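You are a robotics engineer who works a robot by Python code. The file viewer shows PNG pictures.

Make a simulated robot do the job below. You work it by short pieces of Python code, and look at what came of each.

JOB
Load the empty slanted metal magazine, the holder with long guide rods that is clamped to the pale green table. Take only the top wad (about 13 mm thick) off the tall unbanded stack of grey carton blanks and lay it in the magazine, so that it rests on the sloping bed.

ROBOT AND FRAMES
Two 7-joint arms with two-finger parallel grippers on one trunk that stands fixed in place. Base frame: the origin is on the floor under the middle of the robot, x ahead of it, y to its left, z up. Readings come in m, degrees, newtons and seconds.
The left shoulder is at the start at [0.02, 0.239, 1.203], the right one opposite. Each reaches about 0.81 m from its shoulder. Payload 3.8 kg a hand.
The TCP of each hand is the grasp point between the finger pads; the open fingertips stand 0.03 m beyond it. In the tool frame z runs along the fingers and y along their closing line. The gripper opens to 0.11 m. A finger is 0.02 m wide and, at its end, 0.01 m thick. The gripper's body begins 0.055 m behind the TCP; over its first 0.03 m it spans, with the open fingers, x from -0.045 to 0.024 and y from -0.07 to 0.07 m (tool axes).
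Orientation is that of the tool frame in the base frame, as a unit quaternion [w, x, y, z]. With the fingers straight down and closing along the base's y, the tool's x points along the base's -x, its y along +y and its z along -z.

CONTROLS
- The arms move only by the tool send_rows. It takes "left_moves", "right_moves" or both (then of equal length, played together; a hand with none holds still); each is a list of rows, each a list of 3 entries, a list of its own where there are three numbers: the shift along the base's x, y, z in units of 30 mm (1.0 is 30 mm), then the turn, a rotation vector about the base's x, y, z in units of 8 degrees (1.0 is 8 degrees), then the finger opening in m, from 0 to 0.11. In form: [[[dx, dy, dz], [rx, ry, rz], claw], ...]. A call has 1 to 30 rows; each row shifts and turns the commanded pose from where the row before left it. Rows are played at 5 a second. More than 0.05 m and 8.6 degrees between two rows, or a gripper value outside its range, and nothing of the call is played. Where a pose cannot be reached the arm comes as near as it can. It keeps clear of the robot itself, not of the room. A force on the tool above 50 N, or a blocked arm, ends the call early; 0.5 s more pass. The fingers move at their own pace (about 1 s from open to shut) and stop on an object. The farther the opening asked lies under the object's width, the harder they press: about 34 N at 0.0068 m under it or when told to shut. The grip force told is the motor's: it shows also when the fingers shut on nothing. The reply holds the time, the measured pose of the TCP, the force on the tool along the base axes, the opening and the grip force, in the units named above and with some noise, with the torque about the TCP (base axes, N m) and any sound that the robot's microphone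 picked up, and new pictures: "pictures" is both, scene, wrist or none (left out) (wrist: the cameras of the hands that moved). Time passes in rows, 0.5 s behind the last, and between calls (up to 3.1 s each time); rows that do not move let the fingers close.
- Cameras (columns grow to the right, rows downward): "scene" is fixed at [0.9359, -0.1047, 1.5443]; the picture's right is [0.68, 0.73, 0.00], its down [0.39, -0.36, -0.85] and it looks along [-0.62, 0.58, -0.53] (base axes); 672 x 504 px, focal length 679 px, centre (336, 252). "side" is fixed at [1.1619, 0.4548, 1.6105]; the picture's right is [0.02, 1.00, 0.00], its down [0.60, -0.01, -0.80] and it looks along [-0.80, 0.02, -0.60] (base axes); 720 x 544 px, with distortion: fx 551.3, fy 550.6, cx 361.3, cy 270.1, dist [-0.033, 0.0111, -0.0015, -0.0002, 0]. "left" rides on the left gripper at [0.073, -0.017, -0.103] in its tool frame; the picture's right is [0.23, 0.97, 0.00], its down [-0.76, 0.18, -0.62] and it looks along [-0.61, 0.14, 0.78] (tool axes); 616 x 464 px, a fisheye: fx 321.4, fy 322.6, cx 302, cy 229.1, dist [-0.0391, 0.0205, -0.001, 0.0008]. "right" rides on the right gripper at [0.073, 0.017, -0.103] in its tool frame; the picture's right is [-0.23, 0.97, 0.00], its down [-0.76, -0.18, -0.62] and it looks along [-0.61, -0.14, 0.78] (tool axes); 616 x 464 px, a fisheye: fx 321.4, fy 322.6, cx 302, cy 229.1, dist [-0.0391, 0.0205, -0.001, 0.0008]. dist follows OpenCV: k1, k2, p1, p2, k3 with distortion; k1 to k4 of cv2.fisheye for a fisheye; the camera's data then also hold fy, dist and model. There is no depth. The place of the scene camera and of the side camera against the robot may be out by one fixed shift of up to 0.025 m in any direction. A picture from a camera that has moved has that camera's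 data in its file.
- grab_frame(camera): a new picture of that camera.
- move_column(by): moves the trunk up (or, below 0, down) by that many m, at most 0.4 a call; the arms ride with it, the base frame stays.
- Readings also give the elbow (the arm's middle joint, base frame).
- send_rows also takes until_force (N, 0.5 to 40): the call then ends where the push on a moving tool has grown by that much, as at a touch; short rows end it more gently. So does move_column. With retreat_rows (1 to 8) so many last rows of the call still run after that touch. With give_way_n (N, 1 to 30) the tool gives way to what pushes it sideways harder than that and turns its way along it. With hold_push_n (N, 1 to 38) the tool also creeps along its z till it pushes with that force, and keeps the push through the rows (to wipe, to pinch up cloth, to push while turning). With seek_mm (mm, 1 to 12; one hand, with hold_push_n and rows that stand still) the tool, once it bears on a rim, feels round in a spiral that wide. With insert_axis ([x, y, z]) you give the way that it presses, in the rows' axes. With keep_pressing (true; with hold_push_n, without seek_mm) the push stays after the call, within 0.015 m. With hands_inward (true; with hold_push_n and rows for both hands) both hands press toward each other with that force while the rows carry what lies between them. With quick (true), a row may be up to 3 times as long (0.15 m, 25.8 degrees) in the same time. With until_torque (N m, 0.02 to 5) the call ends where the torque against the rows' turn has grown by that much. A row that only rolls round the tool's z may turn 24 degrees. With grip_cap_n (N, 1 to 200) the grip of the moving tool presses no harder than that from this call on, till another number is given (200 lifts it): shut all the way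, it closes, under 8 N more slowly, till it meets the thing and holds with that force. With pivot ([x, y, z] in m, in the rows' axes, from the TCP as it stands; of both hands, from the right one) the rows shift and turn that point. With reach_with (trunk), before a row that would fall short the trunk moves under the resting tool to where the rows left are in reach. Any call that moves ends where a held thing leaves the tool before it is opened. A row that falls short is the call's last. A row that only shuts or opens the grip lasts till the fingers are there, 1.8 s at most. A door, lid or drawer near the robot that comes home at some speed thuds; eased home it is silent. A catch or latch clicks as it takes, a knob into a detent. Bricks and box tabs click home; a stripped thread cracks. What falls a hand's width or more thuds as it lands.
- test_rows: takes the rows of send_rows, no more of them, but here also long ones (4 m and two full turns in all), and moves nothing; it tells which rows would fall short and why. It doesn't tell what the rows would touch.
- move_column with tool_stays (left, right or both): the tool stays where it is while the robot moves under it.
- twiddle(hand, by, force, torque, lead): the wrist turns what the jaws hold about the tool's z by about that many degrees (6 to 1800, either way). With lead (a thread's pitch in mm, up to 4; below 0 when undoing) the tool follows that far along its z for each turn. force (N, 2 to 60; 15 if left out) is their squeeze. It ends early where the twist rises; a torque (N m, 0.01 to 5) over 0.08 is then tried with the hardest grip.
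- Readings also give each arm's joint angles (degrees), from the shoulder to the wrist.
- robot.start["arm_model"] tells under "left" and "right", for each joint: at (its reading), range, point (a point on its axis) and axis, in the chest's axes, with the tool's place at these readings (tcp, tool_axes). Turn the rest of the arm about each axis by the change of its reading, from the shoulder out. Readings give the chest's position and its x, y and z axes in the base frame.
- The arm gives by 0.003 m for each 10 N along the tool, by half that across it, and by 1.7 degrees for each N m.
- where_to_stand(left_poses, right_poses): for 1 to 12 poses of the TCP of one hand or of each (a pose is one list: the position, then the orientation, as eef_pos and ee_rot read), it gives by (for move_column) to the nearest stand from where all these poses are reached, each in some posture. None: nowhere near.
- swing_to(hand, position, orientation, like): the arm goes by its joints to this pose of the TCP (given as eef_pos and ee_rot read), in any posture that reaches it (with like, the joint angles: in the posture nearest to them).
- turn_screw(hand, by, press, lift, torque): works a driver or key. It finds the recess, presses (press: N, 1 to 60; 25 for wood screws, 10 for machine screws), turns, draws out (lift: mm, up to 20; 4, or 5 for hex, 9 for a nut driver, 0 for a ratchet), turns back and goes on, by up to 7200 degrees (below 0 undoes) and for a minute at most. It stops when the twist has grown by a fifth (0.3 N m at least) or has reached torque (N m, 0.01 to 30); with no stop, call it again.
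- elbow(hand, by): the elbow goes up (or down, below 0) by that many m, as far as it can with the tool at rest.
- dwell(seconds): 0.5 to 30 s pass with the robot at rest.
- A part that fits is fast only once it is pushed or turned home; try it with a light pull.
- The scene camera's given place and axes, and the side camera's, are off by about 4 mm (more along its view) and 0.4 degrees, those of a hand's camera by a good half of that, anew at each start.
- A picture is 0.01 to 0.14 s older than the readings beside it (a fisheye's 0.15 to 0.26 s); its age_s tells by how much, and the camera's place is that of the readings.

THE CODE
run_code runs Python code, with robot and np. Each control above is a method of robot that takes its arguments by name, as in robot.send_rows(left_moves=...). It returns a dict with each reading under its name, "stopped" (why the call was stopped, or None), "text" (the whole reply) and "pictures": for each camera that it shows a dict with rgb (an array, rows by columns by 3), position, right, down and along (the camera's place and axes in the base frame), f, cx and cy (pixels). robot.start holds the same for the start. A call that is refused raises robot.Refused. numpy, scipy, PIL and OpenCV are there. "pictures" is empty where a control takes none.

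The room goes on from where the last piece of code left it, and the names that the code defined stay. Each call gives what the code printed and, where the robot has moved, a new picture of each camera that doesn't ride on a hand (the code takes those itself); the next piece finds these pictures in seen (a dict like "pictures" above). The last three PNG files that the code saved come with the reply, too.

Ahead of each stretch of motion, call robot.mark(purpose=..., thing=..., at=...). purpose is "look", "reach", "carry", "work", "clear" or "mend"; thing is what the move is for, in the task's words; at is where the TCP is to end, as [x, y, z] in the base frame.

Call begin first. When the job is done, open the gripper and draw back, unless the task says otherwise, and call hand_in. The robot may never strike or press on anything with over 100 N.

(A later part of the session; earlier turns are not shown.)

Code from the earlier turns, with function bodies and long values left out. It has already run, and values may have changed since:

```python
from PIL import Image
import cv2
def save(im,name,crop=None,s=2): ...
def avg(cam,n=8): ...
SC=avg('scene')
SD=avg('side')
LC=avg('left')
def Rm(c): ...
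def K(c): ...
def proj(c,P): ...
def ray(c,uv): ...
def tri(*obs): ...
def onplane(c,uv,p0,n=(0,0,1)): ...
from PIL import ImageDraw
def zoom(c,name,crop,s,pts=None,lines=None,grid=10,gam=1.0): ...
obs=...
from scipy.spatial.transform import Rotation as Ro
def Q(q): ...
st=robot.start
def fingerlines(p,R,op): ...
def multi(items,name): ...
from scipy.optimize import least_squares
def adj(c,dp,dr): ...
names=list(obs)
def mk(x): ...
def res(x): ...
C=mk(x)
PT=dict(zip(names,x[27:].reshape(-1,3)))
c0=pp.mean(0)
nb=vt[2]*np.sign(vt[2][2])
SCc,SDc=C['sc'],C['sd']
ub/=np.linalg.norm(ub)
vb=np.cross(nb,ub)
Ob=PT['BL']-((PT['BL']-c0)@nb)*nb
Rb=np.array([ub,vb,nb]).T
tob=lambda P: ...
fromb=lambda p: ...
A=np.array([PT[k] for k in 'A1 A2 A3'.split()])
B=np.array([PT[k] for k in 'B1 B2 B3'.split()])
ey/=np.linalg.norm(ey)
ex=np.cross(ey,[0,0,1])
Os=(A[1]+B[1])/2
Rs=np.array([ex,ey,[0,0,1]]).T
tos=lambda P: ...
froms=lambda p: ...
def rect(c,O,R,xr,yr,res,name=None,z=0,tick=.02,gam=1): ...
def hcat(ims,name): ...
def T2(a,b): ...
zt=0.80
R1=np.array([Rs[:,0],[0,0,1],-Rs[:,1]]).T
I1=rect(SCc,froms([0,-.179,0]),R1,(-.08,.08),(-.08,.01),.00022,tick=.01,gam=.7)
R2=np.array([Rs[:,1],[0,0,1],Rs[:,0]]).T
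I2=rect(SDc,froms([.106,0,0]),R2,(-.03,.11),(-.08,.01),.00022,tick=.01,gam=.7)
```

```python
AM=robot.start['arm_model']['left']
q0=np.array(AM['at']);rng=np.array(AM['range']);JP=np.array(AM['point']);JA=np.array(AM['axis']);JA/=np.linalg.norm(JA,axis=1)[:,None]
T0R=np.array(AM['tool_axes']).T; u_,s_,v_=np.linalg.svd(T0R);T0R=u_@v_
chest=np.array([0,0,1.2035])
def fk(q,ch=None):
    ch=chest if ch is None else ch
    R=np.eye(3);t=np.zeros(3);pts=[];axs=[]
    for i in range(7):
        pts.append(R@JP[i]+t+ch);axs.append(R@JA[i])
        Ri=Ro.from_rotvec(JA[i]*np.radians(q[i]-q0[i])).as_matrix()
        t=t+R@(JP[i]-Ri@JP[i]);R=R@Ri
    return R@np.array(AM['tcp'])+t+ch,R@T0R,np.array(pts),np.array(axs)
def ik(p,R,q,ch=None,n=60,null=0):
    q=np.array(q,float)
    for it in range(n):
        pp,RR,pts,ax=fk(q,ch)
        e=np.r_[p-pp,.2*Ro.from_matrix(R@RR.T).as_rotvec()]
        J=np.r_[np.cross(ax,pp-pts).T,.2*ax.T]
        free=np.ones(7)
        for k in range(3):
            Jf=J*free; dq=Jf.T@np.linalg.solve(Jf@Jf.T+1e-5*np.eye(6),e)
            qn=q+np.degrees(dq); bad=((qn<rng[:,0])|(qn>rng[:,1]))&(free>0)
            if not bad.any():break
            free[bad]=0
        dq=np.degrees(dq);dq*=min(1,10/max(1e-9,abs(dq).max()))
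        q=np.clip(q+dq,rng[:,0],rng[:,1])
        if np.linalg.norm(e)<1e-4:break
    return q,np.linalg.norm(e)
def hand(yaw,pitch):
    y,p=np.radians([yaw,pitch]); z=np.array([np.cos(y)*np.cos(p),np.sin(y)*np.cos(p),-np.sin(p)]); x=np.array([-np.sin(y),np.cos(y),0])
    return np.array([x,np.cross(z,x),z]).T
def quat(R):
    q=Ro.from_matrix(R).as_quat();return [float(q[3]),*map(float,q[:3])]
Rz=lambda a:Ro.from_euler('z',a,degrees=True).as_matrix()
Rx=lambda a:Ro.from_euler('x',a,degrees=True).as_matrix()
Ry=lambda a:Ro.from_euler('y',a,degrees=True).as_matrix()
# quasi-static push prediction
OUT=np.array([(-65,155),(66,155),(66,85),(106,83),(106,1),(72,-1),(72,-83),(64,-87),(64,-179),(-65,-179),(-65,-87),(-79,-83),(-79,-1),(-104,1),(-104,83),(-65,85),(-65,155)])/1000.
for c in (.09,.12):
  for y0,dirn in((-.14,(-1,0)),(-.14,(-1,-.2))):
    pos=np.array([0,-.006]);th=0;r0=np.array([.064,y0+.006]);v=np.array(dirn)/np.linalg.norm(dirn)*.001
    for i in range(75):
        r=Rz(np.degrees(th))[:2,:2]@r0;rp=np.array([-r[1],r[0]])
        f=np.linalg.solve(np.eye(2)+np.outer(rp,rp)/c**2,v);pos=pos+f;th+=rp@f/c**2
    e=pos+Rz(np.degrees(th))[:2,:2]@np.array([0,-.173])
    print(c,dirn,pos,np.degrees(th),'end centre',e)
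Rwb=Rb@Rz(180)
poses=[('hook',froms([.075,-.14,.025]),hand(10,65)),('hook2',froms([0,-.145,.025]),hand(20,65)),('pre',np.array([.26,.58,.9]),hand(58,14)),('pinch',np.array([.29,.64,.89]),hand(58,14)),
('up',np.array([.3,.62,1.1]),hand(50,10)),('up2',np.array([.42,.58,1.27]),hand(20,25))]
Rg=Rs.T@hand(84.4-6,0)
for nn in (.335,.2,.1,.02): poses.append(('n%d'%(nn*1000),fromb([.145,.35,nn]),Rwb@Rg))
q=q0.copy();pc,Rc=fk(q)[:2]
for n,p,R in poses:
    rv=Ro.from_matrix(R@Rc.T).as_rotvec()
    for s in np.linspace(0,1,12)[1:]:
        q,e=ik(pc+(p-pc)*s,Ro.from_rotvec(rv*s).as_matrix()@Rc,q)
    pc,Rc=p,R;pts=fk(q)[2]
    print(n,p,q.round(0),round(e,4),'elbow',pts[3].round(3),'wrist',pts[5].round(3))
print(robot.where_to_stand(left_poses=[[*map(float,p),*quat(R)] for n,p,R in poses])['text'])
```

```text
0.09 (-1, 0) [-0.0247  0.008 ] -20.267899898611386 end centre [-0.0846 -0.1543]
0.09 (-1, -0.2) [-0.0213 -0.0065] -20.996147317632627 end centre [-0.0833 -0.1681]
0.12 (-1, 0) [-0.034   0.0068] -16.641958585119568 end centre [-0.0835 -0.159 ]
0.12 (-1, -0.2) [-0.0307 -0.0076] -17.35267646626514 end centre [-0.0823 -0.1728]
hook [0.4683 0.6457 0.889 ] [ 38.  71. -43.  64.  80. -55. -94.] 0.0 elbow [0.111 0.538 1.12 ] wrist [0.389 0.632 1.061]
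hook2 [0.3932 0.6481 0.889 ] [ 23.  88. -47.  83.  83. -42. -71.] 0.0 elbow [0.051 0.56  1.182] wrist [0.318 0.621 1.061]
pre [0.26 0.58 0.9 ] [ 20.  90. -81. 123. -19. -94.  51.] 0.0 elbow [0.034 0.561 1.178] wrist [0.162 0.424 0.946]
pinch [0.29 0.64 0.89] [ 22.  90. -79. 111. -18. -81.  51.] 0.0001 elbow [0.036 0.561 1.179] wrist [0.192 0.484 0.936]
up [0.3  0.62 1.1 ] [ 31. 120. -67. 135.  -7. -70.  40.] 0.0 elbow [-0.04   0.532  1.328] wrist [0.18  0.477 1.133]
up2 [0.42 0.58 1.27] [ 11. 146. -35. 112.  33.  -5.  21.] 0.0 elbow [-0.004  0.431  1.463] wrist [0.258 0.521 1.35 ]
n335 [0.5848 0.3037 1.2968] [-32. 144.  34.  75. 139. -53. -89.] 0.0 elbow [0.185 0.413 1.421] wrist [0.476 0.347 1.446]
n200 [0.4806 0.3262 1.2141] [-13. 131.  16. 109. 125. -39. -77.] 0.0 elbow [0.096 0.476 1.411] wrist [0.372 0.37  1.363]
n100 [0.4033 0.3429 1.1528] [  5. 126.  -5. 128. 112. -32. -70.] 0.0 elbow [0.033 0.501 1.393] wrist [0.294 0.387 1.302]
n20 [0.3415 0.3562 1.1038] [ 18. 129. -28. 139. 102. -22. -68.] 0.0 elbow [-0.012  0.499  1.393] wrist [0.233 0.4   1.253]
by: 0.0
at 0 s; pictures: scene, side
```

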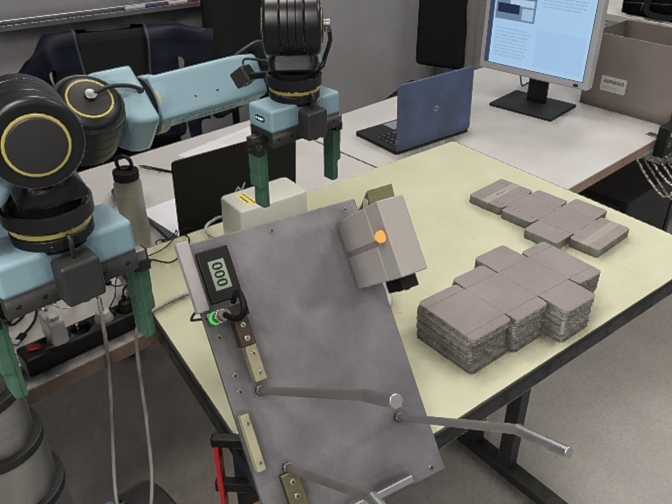

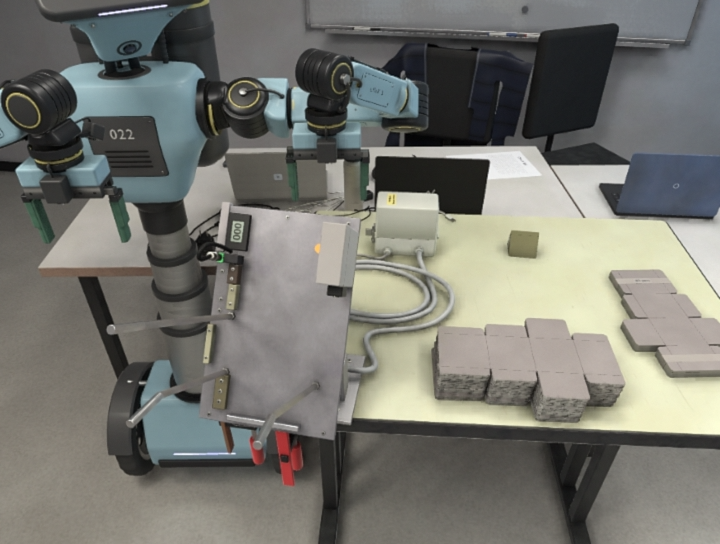

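```python
from scipy.interpolate import PchipInterpolator, CubicSpline
from scipy.spatial.transform import RotationSpline
def path(wps,step=.035,rot=7.,ease=True):
    # wps: (p,R,opening); smooth path, evenly timed
    P=np.array([w[0] for w in wps]);Rr=Ro.from_matrix([w[1] for w in wps]);G=np.array([w[2] for w in wps])
    d=np.maximum(np.linalg.norm(np.diff(P,axis=0),axis=1)/step,np.degrees((Rr[1:]*Rr[:-1].inv()).magnitude())/rot);d=np.maximum(d,1e-3)
    t=np.r_[0,np.cumsum(d)]
    fp=PchipInterpolator(t,P) if len(wps)>2 else (lambda s:P[0]+(P[1]-P[0])*np.asarray(s)[:,None]/t[1])
    fr=RotationSpline(t,Rr)
    ss=np.linspace(0,t[-1],400);pp=fp(ss);rr=fr(ss)
    dd=np.r_[0,np.cumsum(np.maximum(np.linalg.norm(np.diff(pp,axis=0),axis=1)/step,np.degrees((rr[1:]*rr[:-1].inv()).magnitude())/rot)+1e-9)]
    n=int(np.ceil(dd[-1]))+(1 if ease else 0);w=np.ones(n)
    if ease and n>2: w[0]=w[-1]=.5
    s=np.interp(np.cumsum(w)/w.sum()*dd[-1],dd,ss)
    return list(zip(fp(s),fr(s).as_matrix(),np.interp(s,t,G)))
def rows(cur,pth):
    p,R=cur[:2];out=[]
    for pn,Rn,g in pth:
        out.append([((pn-p)/.03).tolist(),(np.degrees(Ro.from_matrix(Rn@R.T).as_rotvec())/8).tolist(),float(np.clip(g,0,.11))]);p,R=pn,Rn
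    return out
def boxd(P,O,R,lo,hi):
    X=(P-O)@R;d=np.maximum(np.array(lo)-X,X-np.array(hi));return np.linalg.norm(np.maximum(d,0),axis=1)+np.minimum(d.max(1),0)
def segd(P,a,b):
    t=np.clip((P-a)@(b-a)/((b-a)@(b-a)),0,1);return np.linalg.norm(P-a-t[:,None]*(b-a),axis=1)
I3=np.eye(3);Z3=np.zeros(3)
RODS={'r1':[(39,189,0),(39.5,190,291),(35,190,356)],'r2':[(41,90,0),(41,91,231),(37,71,291)],'r3':[(206,89,0),(206,91,249),(209,72,309)]}
OBS={'bed':lambda P:boxd(P,Ob,Rb,(0,0,-.012),(.249,.385,0)),'box':lambda P:boxd(P,Ob,Rb,(.204,.248,0),(.25,.362,.119)),
'left_bits':lambda P:np.minimum(boxd(P,Ob,Rb,(0,.2,0),(.051,.385,.024)),boxd(P,Ob,Rb,(0,.278,0),(.056,.385,.024))),'sensor':lambda P:boxd(P,Ob,Rb,(0,.278,0),(.05,.315,.13)),
'housing':lambda P:boxd(P,np.array([Ob[0],Ob[1],0]),Rz(-12.2),(-.19,.03,.8),(-.07,.26,.94)),
'table':lambda P:P[:,2]-.80,'cable':lambda P:boxd(P,Z3,I3,(0,.3,.8),(.27,.69,.826)),'ctl':lambda P:boxd(P,Z3,I3,(-.105,.49,.8),(-.01,.68,.942)),
'stack':lambda P:np.minimum(boxd(P,Os,Rs,(-.067,-.182,-.064),(.067,.157,-.013)),np.minimum(boxd(P,Os,Rs,(-.08,-.085,-.064),(.074,0,-.013)),boxd(P,Os,Rs,(-.106,0,-.064),(.107,.085,-.013))))}
for k in RODS:
    OBS[k]=(lambda k:lambda P:np.minimum(segd(P,fromb(np.array(RODS[k][0])/1e3),fromb(np.array(RODS[k][1])/1e3)),segd(P,fromb(np.array(RODS[k][1])/1e3),fromb(np.array(RODS[k][2])/1e3)))-.0055)(k)
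def gridbox(lo,hi,st=.01):
    return np.array(np.meshgrid(*[np.linspace(a,b,max(2,int((b-a)/st)+1)) for a,b in zip(lo,hi)])).reshape(3,-1).T
def handpts(g):
    fs=[]
    for s in(-1,1):
        fs+=[gridbox((-.01,g/2,0),(.01,g/2+.01,.03),.005)*[1,s,1],gridbox((-.01,g/2,-.055),(.01,g/2+.015,0))*[1,s,1],gridbox((-.012,g/2,-.07),(.012,g/2+.017,-.052))*[1,s,1]]
    return {'fing':np.concatenate(fs),'body':np.concatenate([gridbox((-.024,-.062,-.125),(.024,.062,-.055)),gridbox((-.045,-.02,-.11),(0,.02,-.055))]),'cam':gridbox((.024,-.04,-.14),(.095,.006,-.09))}
HELD=None
def check(pth,q,ch=None,held=None,verbose=True,skip=()):
    best={}
    for i,(p,R,g) in enumerate(pth):
        q,e=ik(p,R,q,ch);pts=fk(q,ch)[2]
        parts={k:(v@R.T+p,0) for k,v in handpts(g).items()}
        parts['fore']=(np.linspace(pts[3],pts[5],15),.055);parts['wrist']=(np.linspace(pts[5],p-R[:,2]*.14,4),.052);parts['upper']=(np.linspace(pts[1],pts[3],10),.06)
        if held is not None: parts['wad']=(held@R.T+p,0)
        for k,(P,r) in parts.items():
            for o,f in OBS.items():
                if o in skip: continue
                d=f(P).min()-r
                if d<best.get((k,o),(9,))[0]:best[(k,o)]=(d,i)
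        if e>1e-3:print('ik short',i,e)
    if verbose: print('n',len(pth),'q',q.round(0),'elbow',pts[3].round(3));print([(k,round(v[0]*1000),v[1]) for k,v in sorted(best.items(),key=lambda a:a[1])[:8]])
    return q
cur=(np.array(st['left_eef_pos']),Q(st['left_ee_rot']).as_matrix(),.11)
Rh=hand(10,65);hook=froms([.077,-.14,.0224])
pA=path([cur,(np.array([.285,.53,1.15]),Rz(-25)@Ry(-6)@cur[1],.07),(np.array([.385,.635,1.04]),hand(22,70),.02),(hook+[0,0,.035],Rh,0.)],step=.04,rot=7.5)
check(pA,q0)
rA=rows(cur,pA);print(robot.test_rows(left_moves=rA)['text']);print(hook)
```

```text
n 15 q [ 47.  75. -53.  66.  84. -56. -92.] elbow [0.11  0.544 1.144]
[(('fing', 'bed'), 25, 0), (('fing', 'stack'), 40, 14), (('fing', 'box'), 61, 1), (('fore', 'bed'), 80, 14), (('body', 'bed'), 88, 7), (('fing', 'table'), 90, 14), (('fore', 'box'), 91, 14), (('fing', 'left_bits'), 93, 0)]
every row is in reach
[0.4703 0.6455 0.8864]
at 0 s; pictures: scene, side
```

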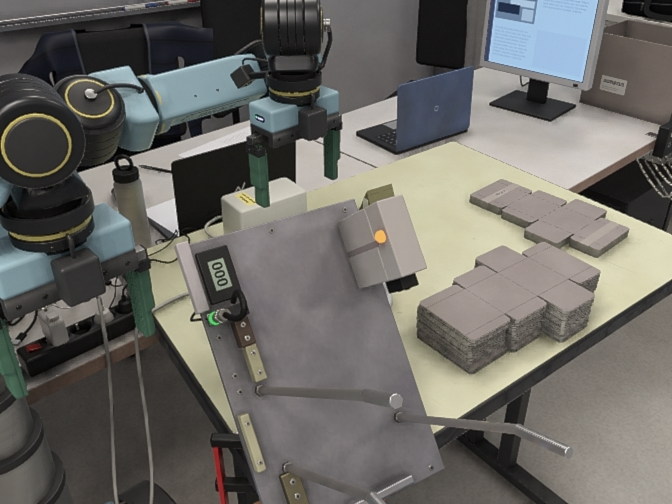

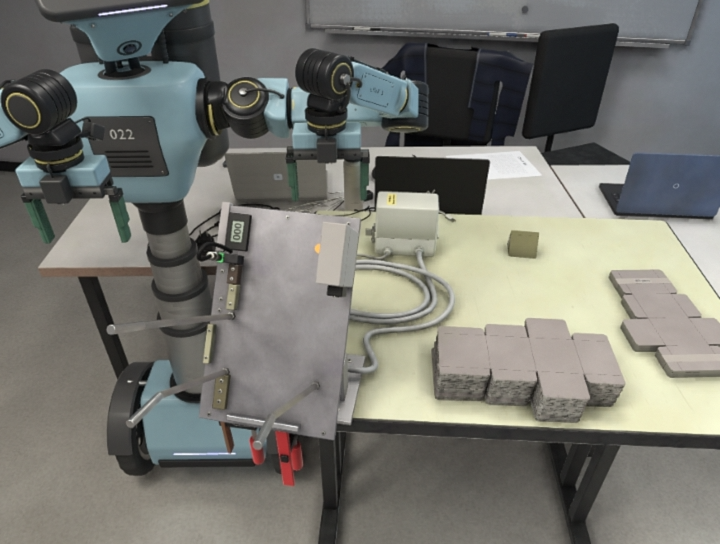

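```python
def go(pth,**kw):
    global cur,last,qn
    r=robot.send_rows(left_moves=rows(cur,pth),**kw);last=r
    pm=np.array(r['left_eef_pos']);Rm_=Q(r['left_ee_rot']).as_matrix();qn=np.array(r['left_joint angles'])
    if r['stopped'] is None: cur=pth[-1]
    else: cur=(pm,Rm_,cur[2])
    print('\n'.join(l for l in r['text'].split('\n') if not l.startswith('right')))
    print('stopped',r['stopped'],'err mm',((pm-pth[-1][0])*1000).round(1),'deg',np.degrees(Ro.from_matrix(Rm_@pth[-1][1].T).as_rotvec()).round(2))
    return r
robot.mark(purpose='reach',thing='top wad of the tall stack',at=hook.tolist())
r=go(pA)
def cal(c,k):
    c=dict(c)
    for a in('position','right','down','along'):c[a]=C[k][a]
    return c
def look(n=6,wrist=True):
    global sc,sd,lc
    sc=cal(avg('scene',n),'sc');sd=cal(avg('side',n),'sd')
    if wrist: lc=avg('left',n)
look()
def outl(O,R,z=0): return np.c_[OUT,np.full(len(OUT),z)]@R.T+O
def FLn(): return fingerlines(np.array(last['left_eef_pos']),Q(last['left_ee_rot']),max(0,last['left_opening']))
zoom(lc,'a.png',(0,0,616,464),2.2,lines=[outl(Os,Rs)]+FLn(),grid=20)
multi([(sc,(405,270,535,390),5.5,dict(lines=[outl(Os,Rs)]+FLn())),(sd,(415,300,535,420),5.5,dict(lines=[outl(Os,Rs)]+FLn()))],'b.png')
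```

```text
time_s: 3.5
left_eef_pos: [0.4698, 0.6449, 0.92]
left_ee_rot: [0.138, 0.627, 0.748, 0.166]
left_wrist_force: [1.1, 0.4, 0.0]
left_torque: [0.0, -0.01, -0.01]
left_opening: 0.0
left_finger_force: 26.6
left_joint angles: [45.2, 74.6, -50.7, 66.5, 82.3, -56.8, -91.5]
left_elbow: [0.1115, 0.5427, 1.1415]
left joints allow a turn about the tool's z of: [80.0, -260.0]
trunk travel left (down, up): [-0.3, 0.27]
chest position: [-0.0005, 0.0002, 1.2029]
chest axes: [[1.0, 0.0, -0.0001], [0.0, 1.0, 0.0], [0.0001, 0.0, 1.0]]
stopped None err mm [-0.5 -0.6 -1.4] deg [0.09 0.07 0.08]
at 3 s; pictures: scene, side, a.png, b.png
```

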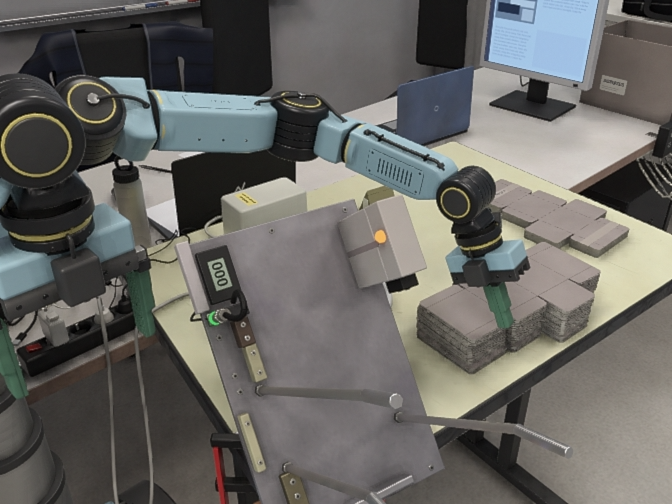

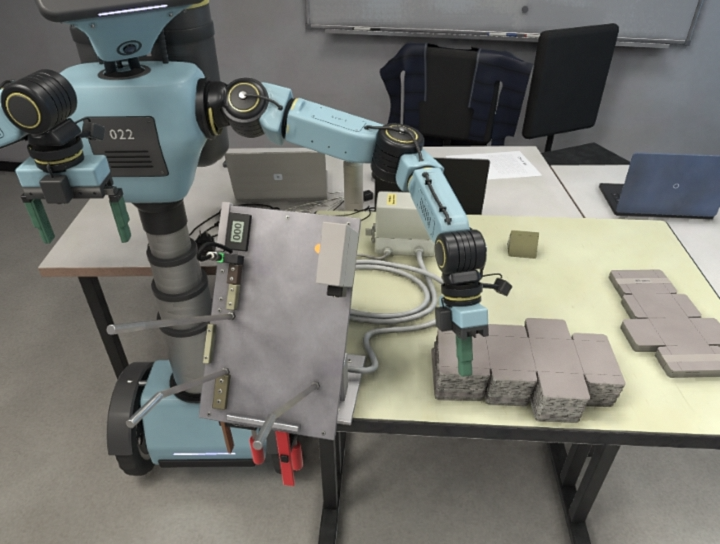

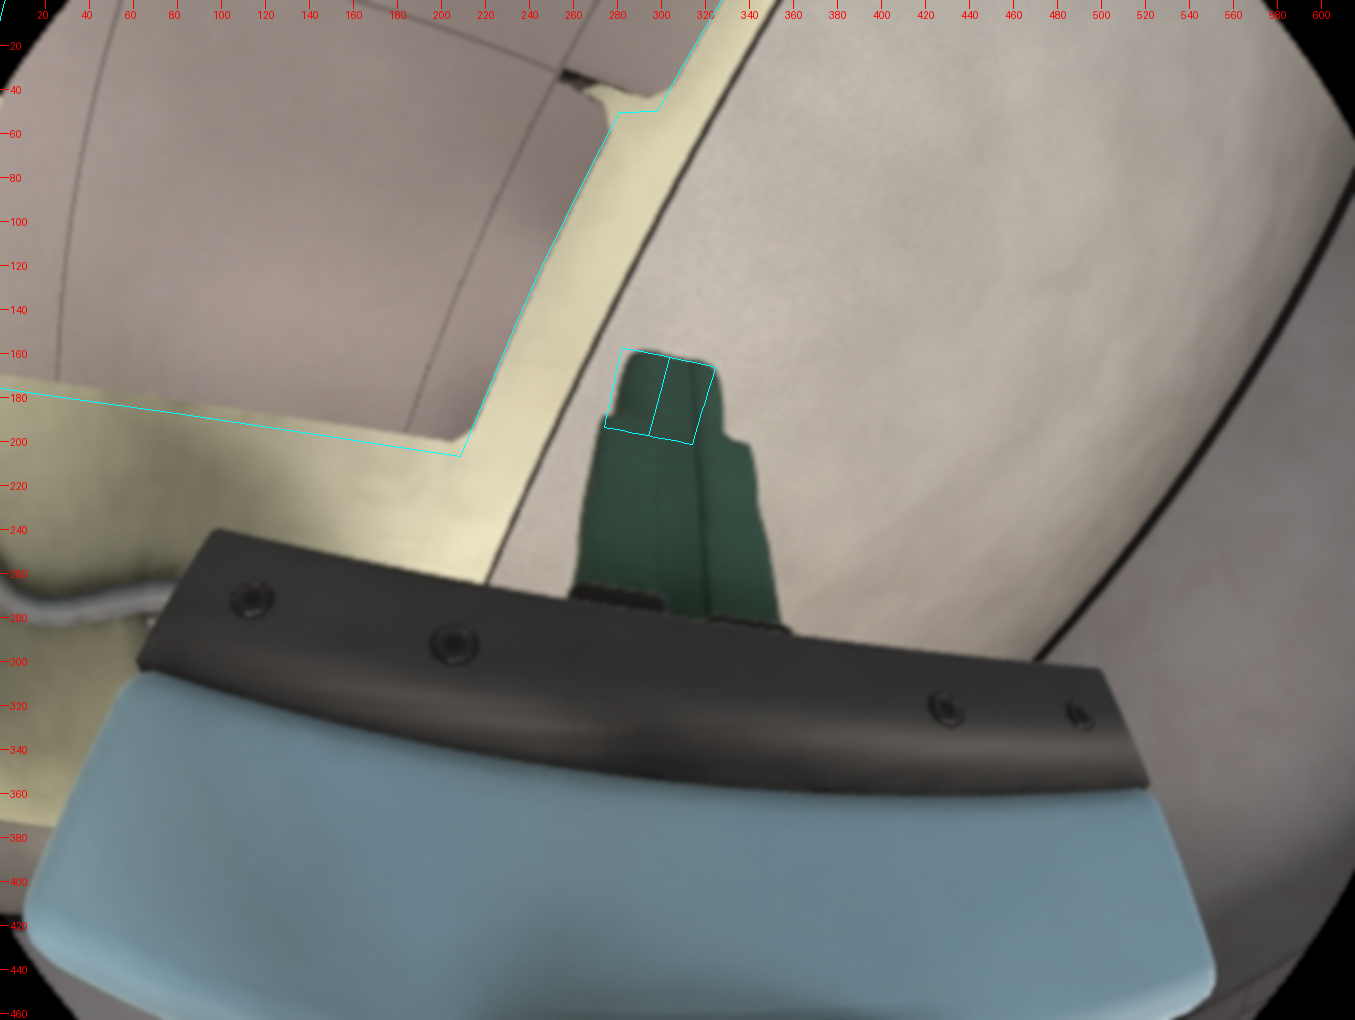

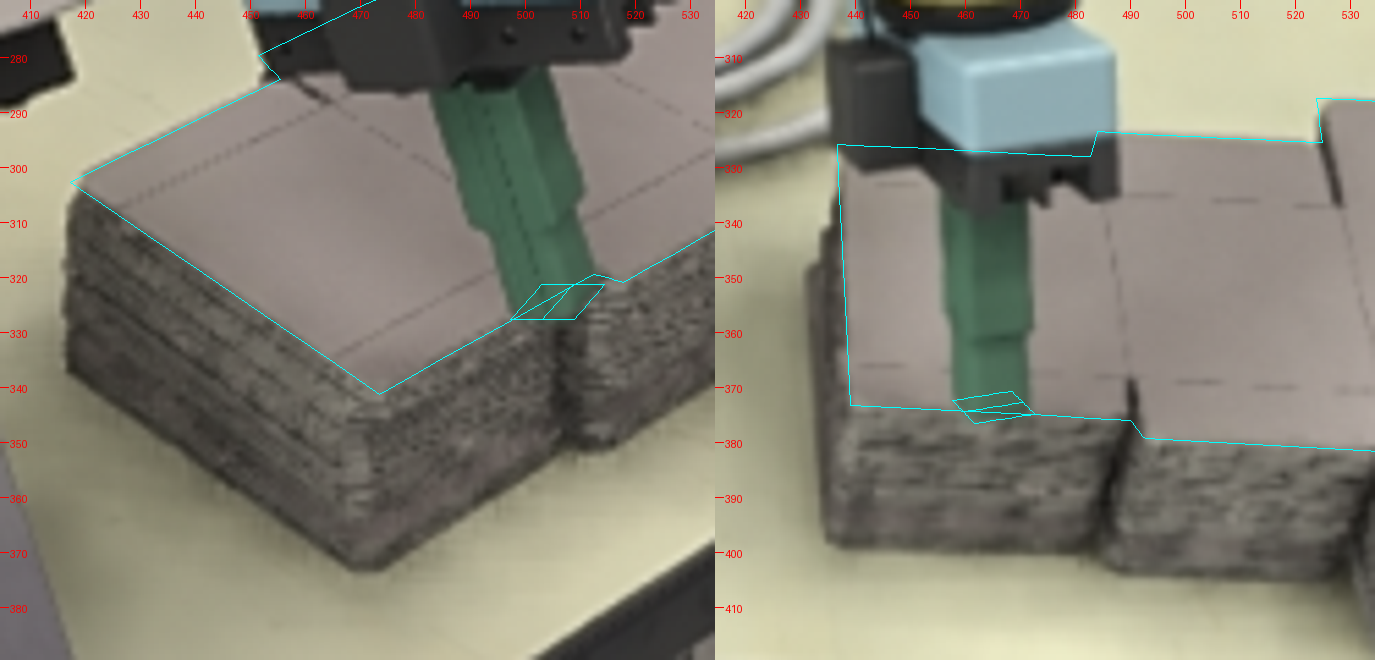

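```python
print(tri((SCc,obs['B1']['sc']),(SDc,obs['B1']['sd']),(lc,(254.5,33.2))))
for z in (.860,.862,.864,.866):
    print(z,[ (tos(onplane(lc,uv,z))*1000).round(1)[:2] for uv in [(254.5,33.2),(25.2,170.5),(183.5,195.3),(54.5,0.5),(271.5,0.5)]])
rect(lc,Os,Rs,(-.09,.10),(-.2,-.05),.0002,'a.png',tick=.01)
d=robot.dwell(seconds=.5) if False else None
print(lc['position'])
```

```text
(array([0.4455, 0.7031, 0.8662]), [array([ 0.7, -0.2]), array([-0.1,  0.1]), array([-2.6,  0.7])])
0.86 [array([ 49.6, -84.3]), array([ -42. , -176.3]), array([  48.5, -176.6]), array([-41.7, -95. ]), array([ 49.4, -66.7])]
0.862 [array([ 49. , -84.3]), array([ -41.4, -175.1]), array([  47.9, -175.3]), array([-41.1, -94.9]), array([ 48.7, -66.9])]
0.864 [array([ 48.3, -84.3]), array([ -40.8, -173.8]), array([  47.2, -174.1]), array([-40.5, -94.7]), array([ 48. , -67.2])]
0.866 [array([ 47.6, -84.4]), array([ -40.2, -172.6]), array([  46.6, -172.8]), array([-39.9, -94.6]), array([ 47.4, -67.4])]
[0.4004 0.7076 1.0064]
at 3 s; pictures: a.png
```

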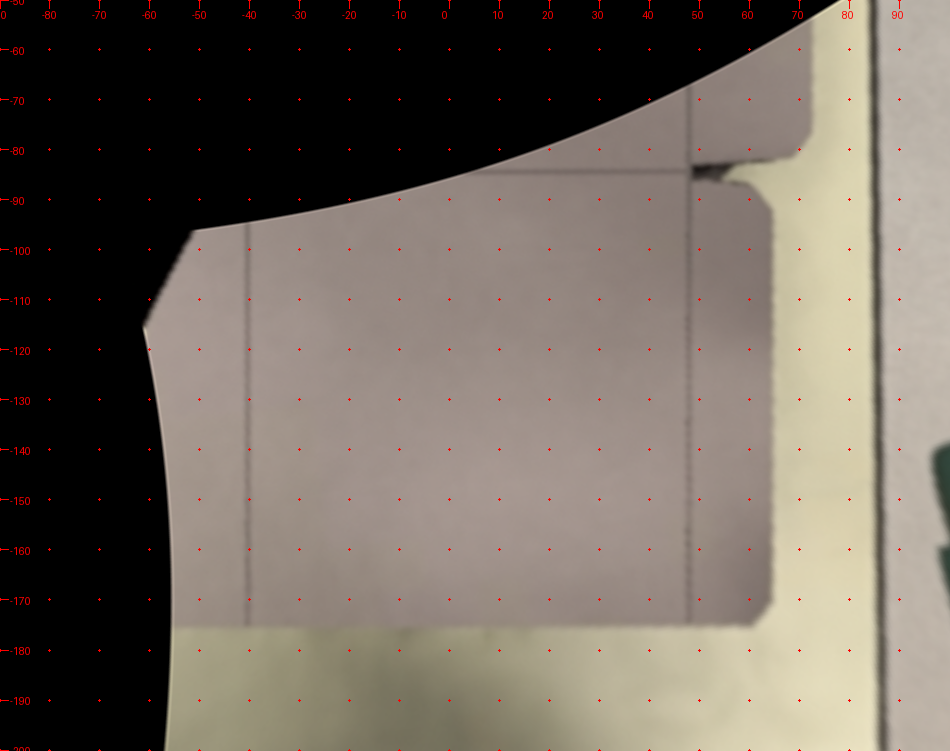

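```python
h1=froms([.076,-.14,.0232]);h2=froms([-.008,-.148,.0232])
pB=[(cur[0]+(h1-cur[0])*s,Rh,0.) for s in (.3,.6,.85,1)]+[(h1+(h2-h1)*s,Rh,0.) for s in np.linspace(0,1,11)[1:]]
check(pB,qn)
robot.mark(purpose='work',thing='top wad of the tall stack (slide its end out)',at=h2.tolist())
r=go(pB,until_force=12)
look()
zoom(lc,'a.png',(0,0,616,464),2,lines=[outl(Os,Rs)],grid=20)
zoom(sc,'b.png',(370,215,620,390),5,lines=[outl(Os,Rs,-.013)])
zoom(sd,'c.png',(410,280,640,435),5.5,lines=[outl(Os,Rs,-.013)])
```

```text
n 14 q [ 29.  90. -56.  82.  93. -39. -88.] elbow [0.046 0.561 1.19 ]
[(('fing', 'stack'), 5, 5), (('fing', 'table'), 56, 3), (('body', 'stack'), 60, 3), (('fore', 'bed'), 79, 1), (('fore', 'box'), 90, 2), (('body', 'cable'), 91, 13), (('cam', 'stack'), 101, 3), (('body', 'table'), 111, 3)]
time_s: 8.7
left_eef_pos: [0.3868, 0.6438, 0.8891]
left_ee_rot: [0.142, 0.626, 0.748, 0.167]
left_wrist_force: [3.2, -0.5, 4.2]
left_torque: [0.07, -0.08, -0.05]
left_opening: 0.0
left_finger_force: 26.5
left_joint angles: [28.4, 90.1, -54.9, 82.4, 92.8, -38.5, -87.7]
left_elbow: [0.047, 0.5598, 1.1892]
left joints allow a turn about the tool's z of: [80.0, -260.0]
trunk travel left (down, up): [-0.3, 0.27]
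chest position: [0.0002, -0.0007, 1.2034]
chest axes: [[1.0, 0.0, 0.0], [0.0, 1.0, 0.0004], [0.0, -0.0004, 1.0]]
stopped None err mm [ 1.9 -2.1  1.9] deg [-0.13 -0.36  0.11]
at 9 s; pictures: scene, side, a.png, b.png, c.png
```

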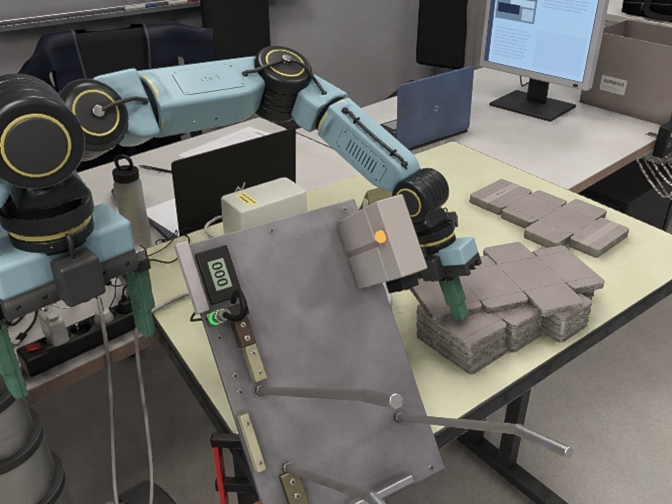

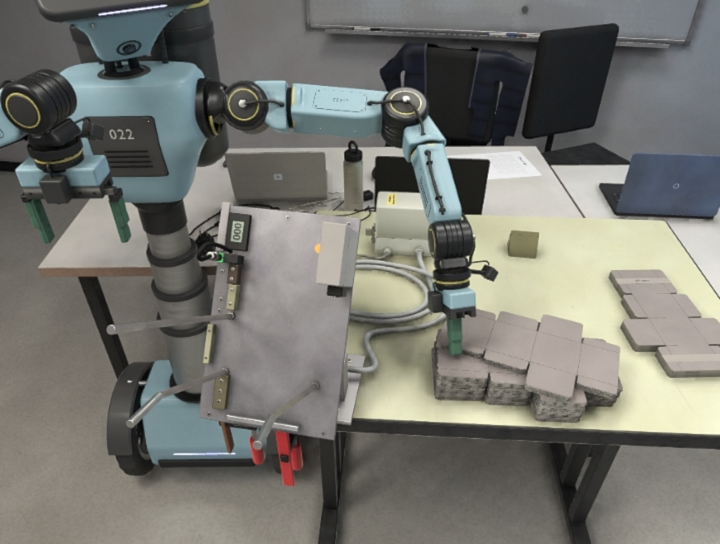

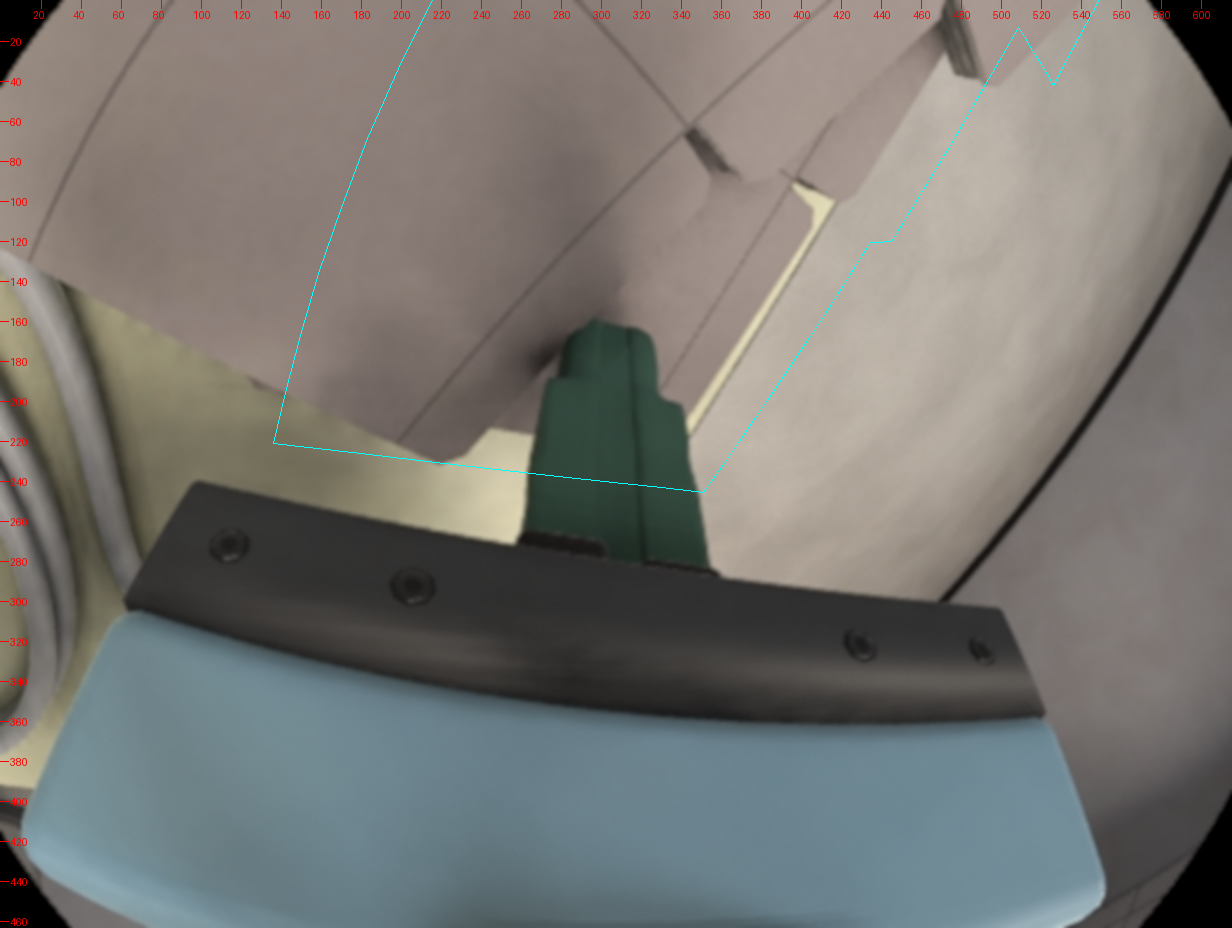

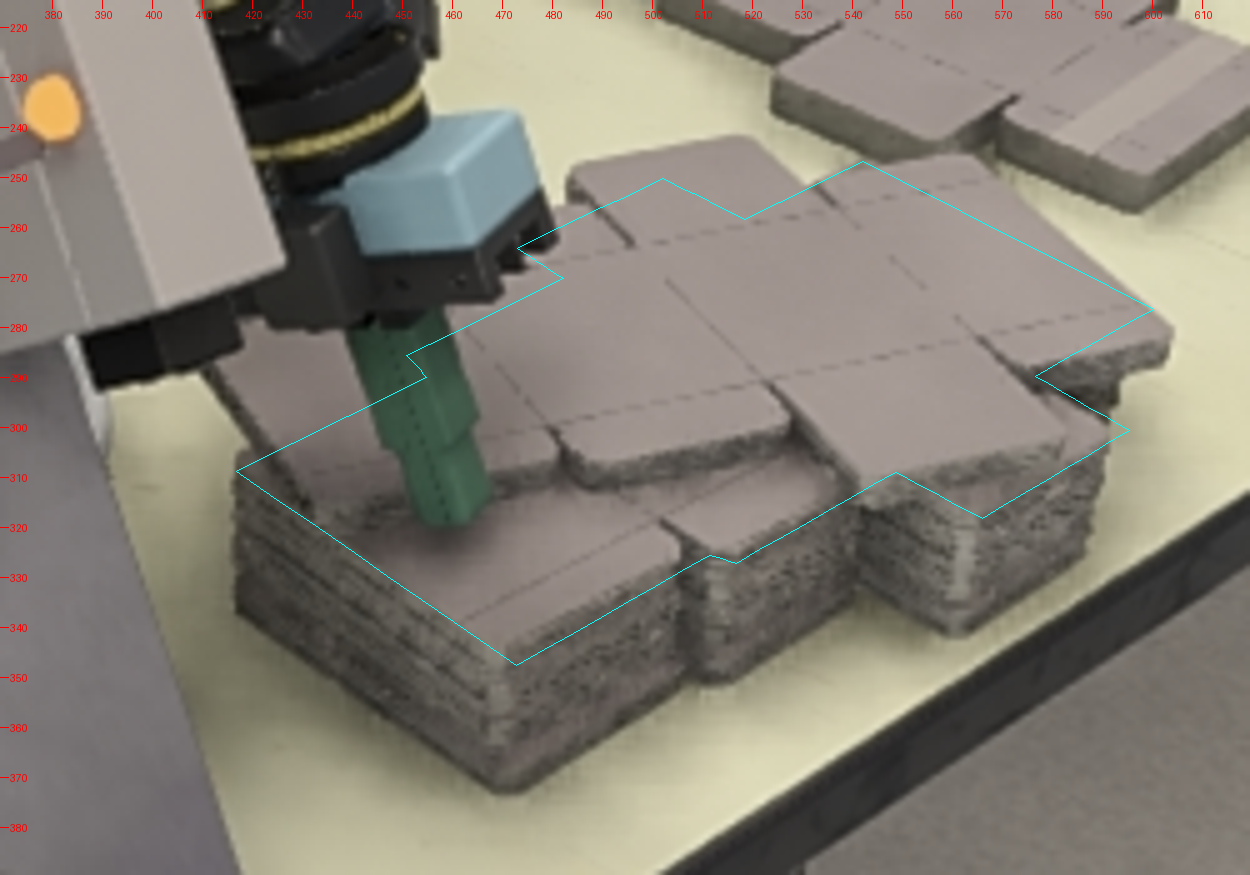

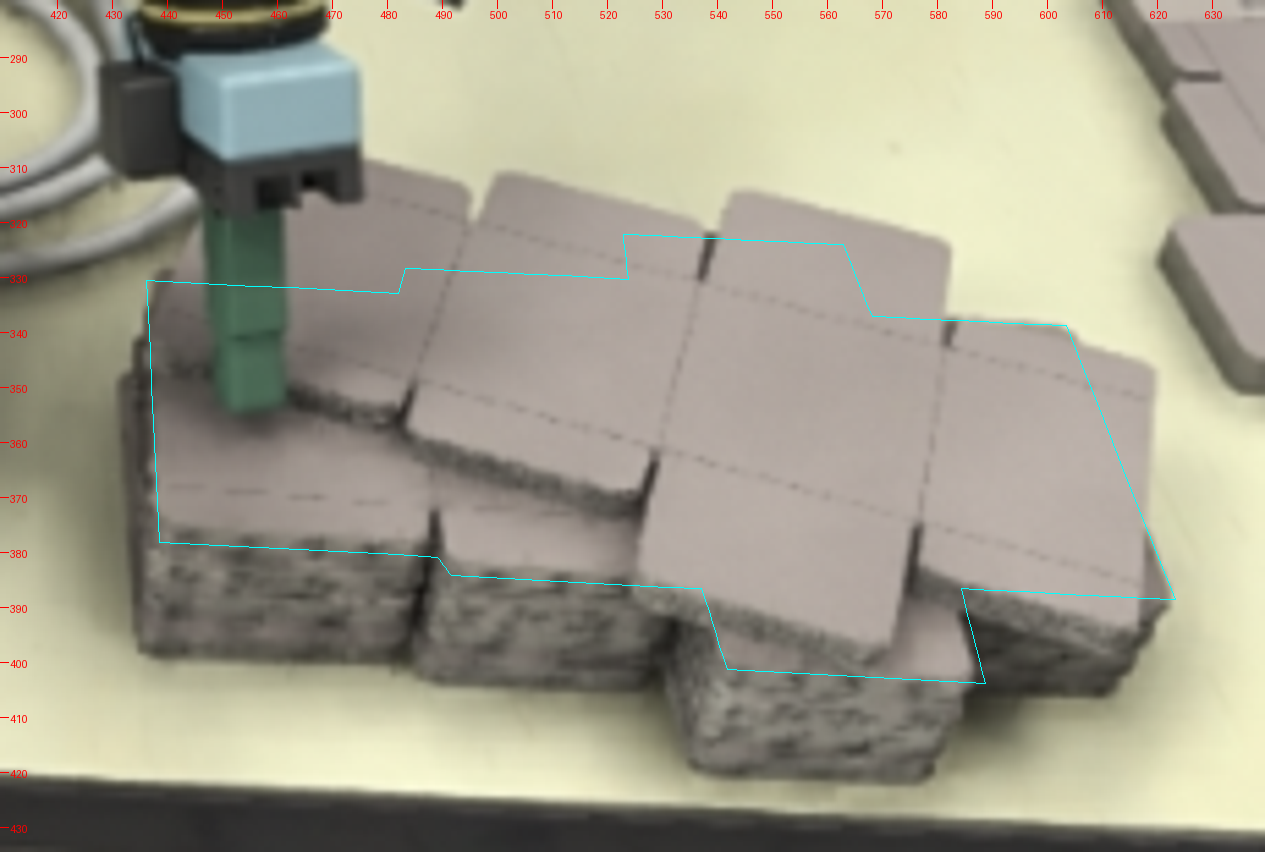

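```python
MOD={'A1':(-.045,-.0845,0),'A2':(-.045,0,0),'A3':(-.045,.0855,0),'B1':(.045,-.0845,0),'B2':(.045,0,0),'B3':(.045,.0855,0)}
def fitpose(ob,O,R):
    def f(x):
        Rn=Ro.from_rotvec(x[3:]).as_matrix()@R
        return np.concatenate([proj(c,O+x[:3]+Rn@np.array(MOD[k] if isinstance(k,str) else k))[0]-uv for c,k,uv in ob])
    s=least_squares(f,np.zeros(6),x_scale=[1,1,1,10,10,10]);print('res',s.fun.round(1))
    return O+s.x[:3],Ro.from_rotvec(s.x[3:]).as_matrix()@R
ob=[(sc,'A2',(496.5,263.7)),(sc,'A3',(537.1,256.1)),(sc,'B1',(480.7,299.9)),(sc,'B2',(523.7,290.7)),(sc,'B3',(565.1,281.7)),
(sd,'A2',(537.3,330.6)),(sd,'A3',(581.7,342.2)),(sd,'B1',(484.6,349.5)),(sd,'B2',(528.8,361.5)),(sd,'B3',(576.4,374.6))]
Ow,Rw=fitpose(ob,Os,Rs);e=Ro.from_matrix(Rw).as_euler('zyx',degrees=True);print(Ow,e,tos(Ow))
Rw=Rz(e[0]);Ow[2]=.864
print('hand cam B1',(onplane(lc,(343.5,64),.864)-Ow)@Rw, tri((sc,(480.7,299.9)),(sd,(484.6,349.5)),(lc,(343.5,64))))
hcat([rect(lc,Ow,Rw,(-.1,.14),(-.22,-.02),.0003,tick=.01),rect(sd,Ow,Rw,(-.12,.13),(-.2,.17),.0004,tick=.02)],'a.png')
print((outl(Os,Rs)-Ow)@Rw*1000)
rect(lc,Os,Rs,(-.1,.14),(-.22,-.02),.0003,'b.png',z=-.013,tick=.01)
```

```text
res [ 0.5  0.   0.  -0.3 -0.4  0.2 -0.2  0.2  0.3  0.3 -0.6  0.1 -0.6  0.   0.3 -0.4  0.7 -0.1  0.2 -0.1]
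[0.3874 0.7997 0.8648] [-24.0359   0.9179   0.1794] [-0.0206  0.0053  0.0008]
hand cam B1 [ 0.0419 -0.0849  0.    ] (array([0.393 , 0.7051, 0.8627]), [array([-0.7,  0.5]), array([ 0.5, -0.2]), array([1.8, 0.6])])
[[ -89.343   128.0447    0.    ]
 [  34.9625  169.3865    0.    ]
 [  57.0536  102.9637    0.    ]
 [  95.6406  113.6893    0.    ]
 [ 121.5187   35.8798    0.    ]
 [  89.8874   23.2521    0.    ]
 [ 115.7654  -54.5575    0.    ]
 [ 109.4366  -60.8778    0.    ]
 [ 138.4705 -148.1763    0.    ]
 [  16.0628 -188.8869    0.    ]
 [ -12.9711 -101.5884    0.    ]
 [ -27.518  -102.211     0.    ]
 [ -53.3961  -24.4015    0.    ]
 [ -77.7497  -30.3933    0.    ]
 [-103.6277   47.4162    0.    ]
 [ -67.2519   61.6219    0.    ]
 [ -89.343   128.0447    0.    ]]
at 9 s; pictures: a.png, b.png
```

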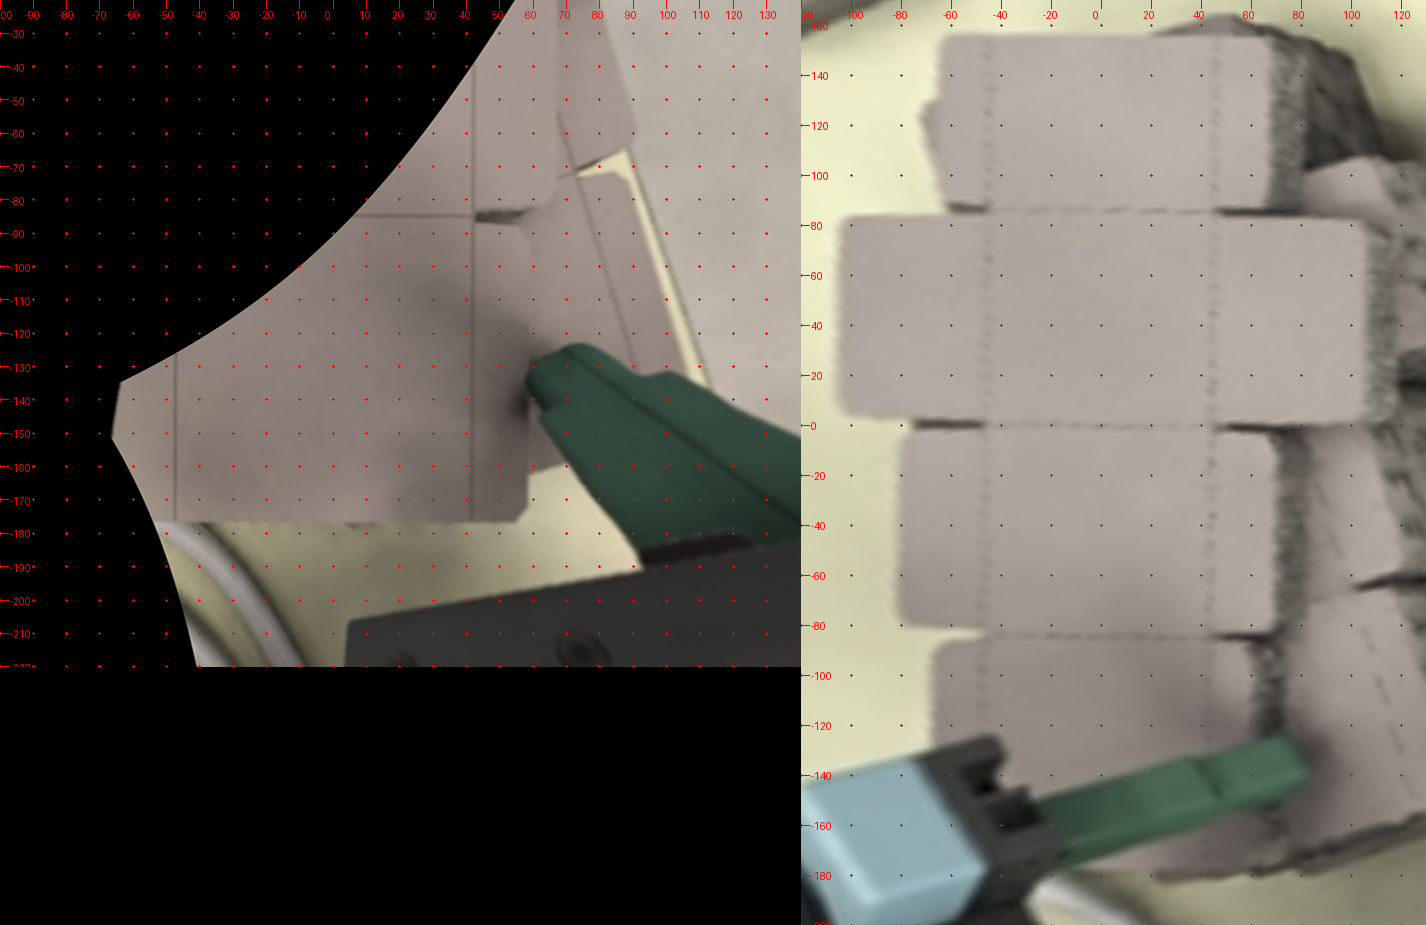

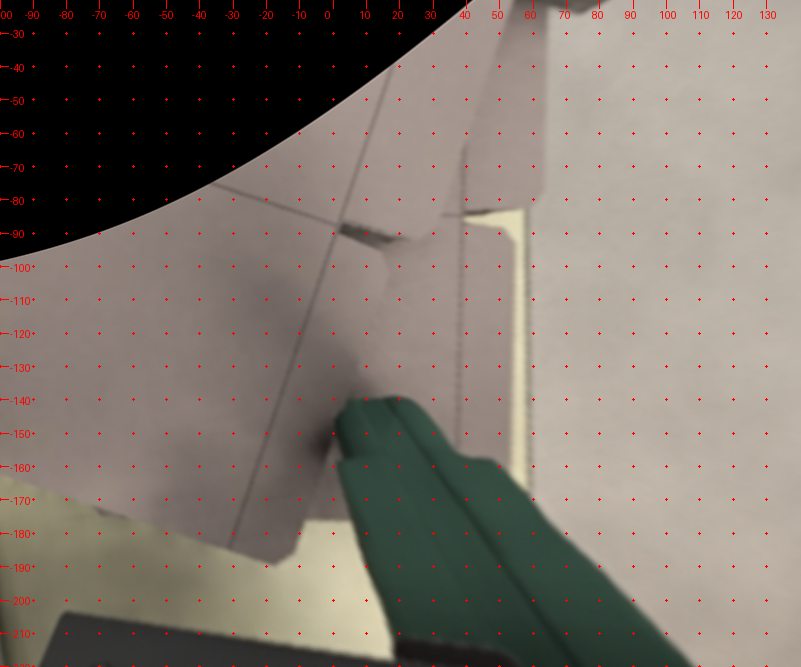

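```python
OUT=np.array([(-64,155.5),(66,155.5),(66,86),(106,83.5),(106,1.5),(71,-1),(71,-83),(62,-87),(62,-177),(-65,-177),(-65,-87),(-79,-83),(-79,-1),(-104,1.5),(-104,83.5),(-64,86),(-64,155.5)])/1000.
Ow=Ow+Rw@np.array([-.001,0,0])
fromw=lambda p:np.array(p)@Rw.T+Ow
def wadd(P,O,R):
    return np.min([boxd(P,O,R,lo,hi) for lo,hi in [((-.065,-.177,-.013),(.066,.156,0)),((-.079,-.083,-.013),(.071,0,0)),((-.104,0,-.013),(.106,.084,0))]],0)
OBS['topwad']=lambda P:wadd(P,Ow,Rw)
OBS['second']=lambda P:boxd(P,Os,Rs,(-.075,-.182,-.064),(.067,-.05,-.013))
yaww=90+e[0] if False else np.degrees(np.arctan2(Rw[1,1],Rw[0,1]));print(yaww)
XG=-.031;L=.042
def pinchpose(phi,w,edge):
    # edge: where the lower pad's point L behind its tip is to be
    R=hand(yaww,phi);return (edge-R@np.array([0,-w/2,.03-L]),R,w)
edge0=fromw([XG,-.177,-.013])
G0=pinchpose(14,.084,edge0+[0,0,-.004])
PRE=(G0[0]-Rw[:,1]*.057+[0,0,.004],G0[1],.084)
print(G0[0],PRE[0])
wp=[cur,(cur[0]+[.001,-.001,.022],hand(12,63),0.),(np.array([.335,.618,.935]),hand(36,42),.035),(PRE[0]+[.006,.0,.03],hand(60,20),.072),PRE]
pC=path(wp,step=.035,rot=7.5)
qq=check(pC[1:],qn)
for p,R,g in pC:
    print(p.round(3),round(g,3),round(OBS['topwad'](handpts(g)['fing']@R.T+p).min()*1000))
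check([G0],qq)
print(robot.test_rows(left_moves=rows(cur,pC))['text'])
```

```text
65.96412948832129
[0.295  0.671  0.8848] [0.2718 0.619  0.8888]
n 11 q [ 41.  88. -98. 115. -11. -92.  51.] elbow [0.045 0.56  1.168]
[(('fing', 'cable'), 5, 10), (('body', 'cable'), 16, 10), (('fing', 'topwad'), 16, 9), (('fing', 'second'), 26, 9), (('fing', 'table'), 31, 10), (('fing', 'stack'), 32, 7), (('body', 'table'), 42, 10), (('wrist', 'cable'), 45, 10)]
[0.386 0.645 0.904] 0.0 8
[0.381 0.64  0.92 ] 0.008 23
[0.369 0.632 0.928] 0.016 29
[0.356 0.624 0.932] 0.023 31
[0.343 0.619 0.935] 0.03 32
[0.331 0.618 0.935] 0.037 30
[0.318 0.618 0.934] 0.045 27
[0.304 0.618 0.931] 0.053 24
[0.291 0.619 0.927] 0.061 22
[0.28  0.619 0.921] 0.07 20
[0.274 0.619 0.904] 0.079 16
[0.272 0.619 0.889] 0.084 19
n 1 q [ 42.  87. -96. 104. -10. -81.  50.] elbow [0.048 0.56  1.169]
[(('fing', 'topwad'), 4, 0), (('fing', 'cable'), 9, 0), (('fing', 'second'), 10, 0), (('body', 'cable'), 12, 0), (('fing', 'stack'), 18, 0), (('fing', 'table'), 27, 0), (('body', 'second'), 29, 0), (('body', 'stack'), 35, 0)]
every row is in reach
at 9 s; pictures: scene, side
```

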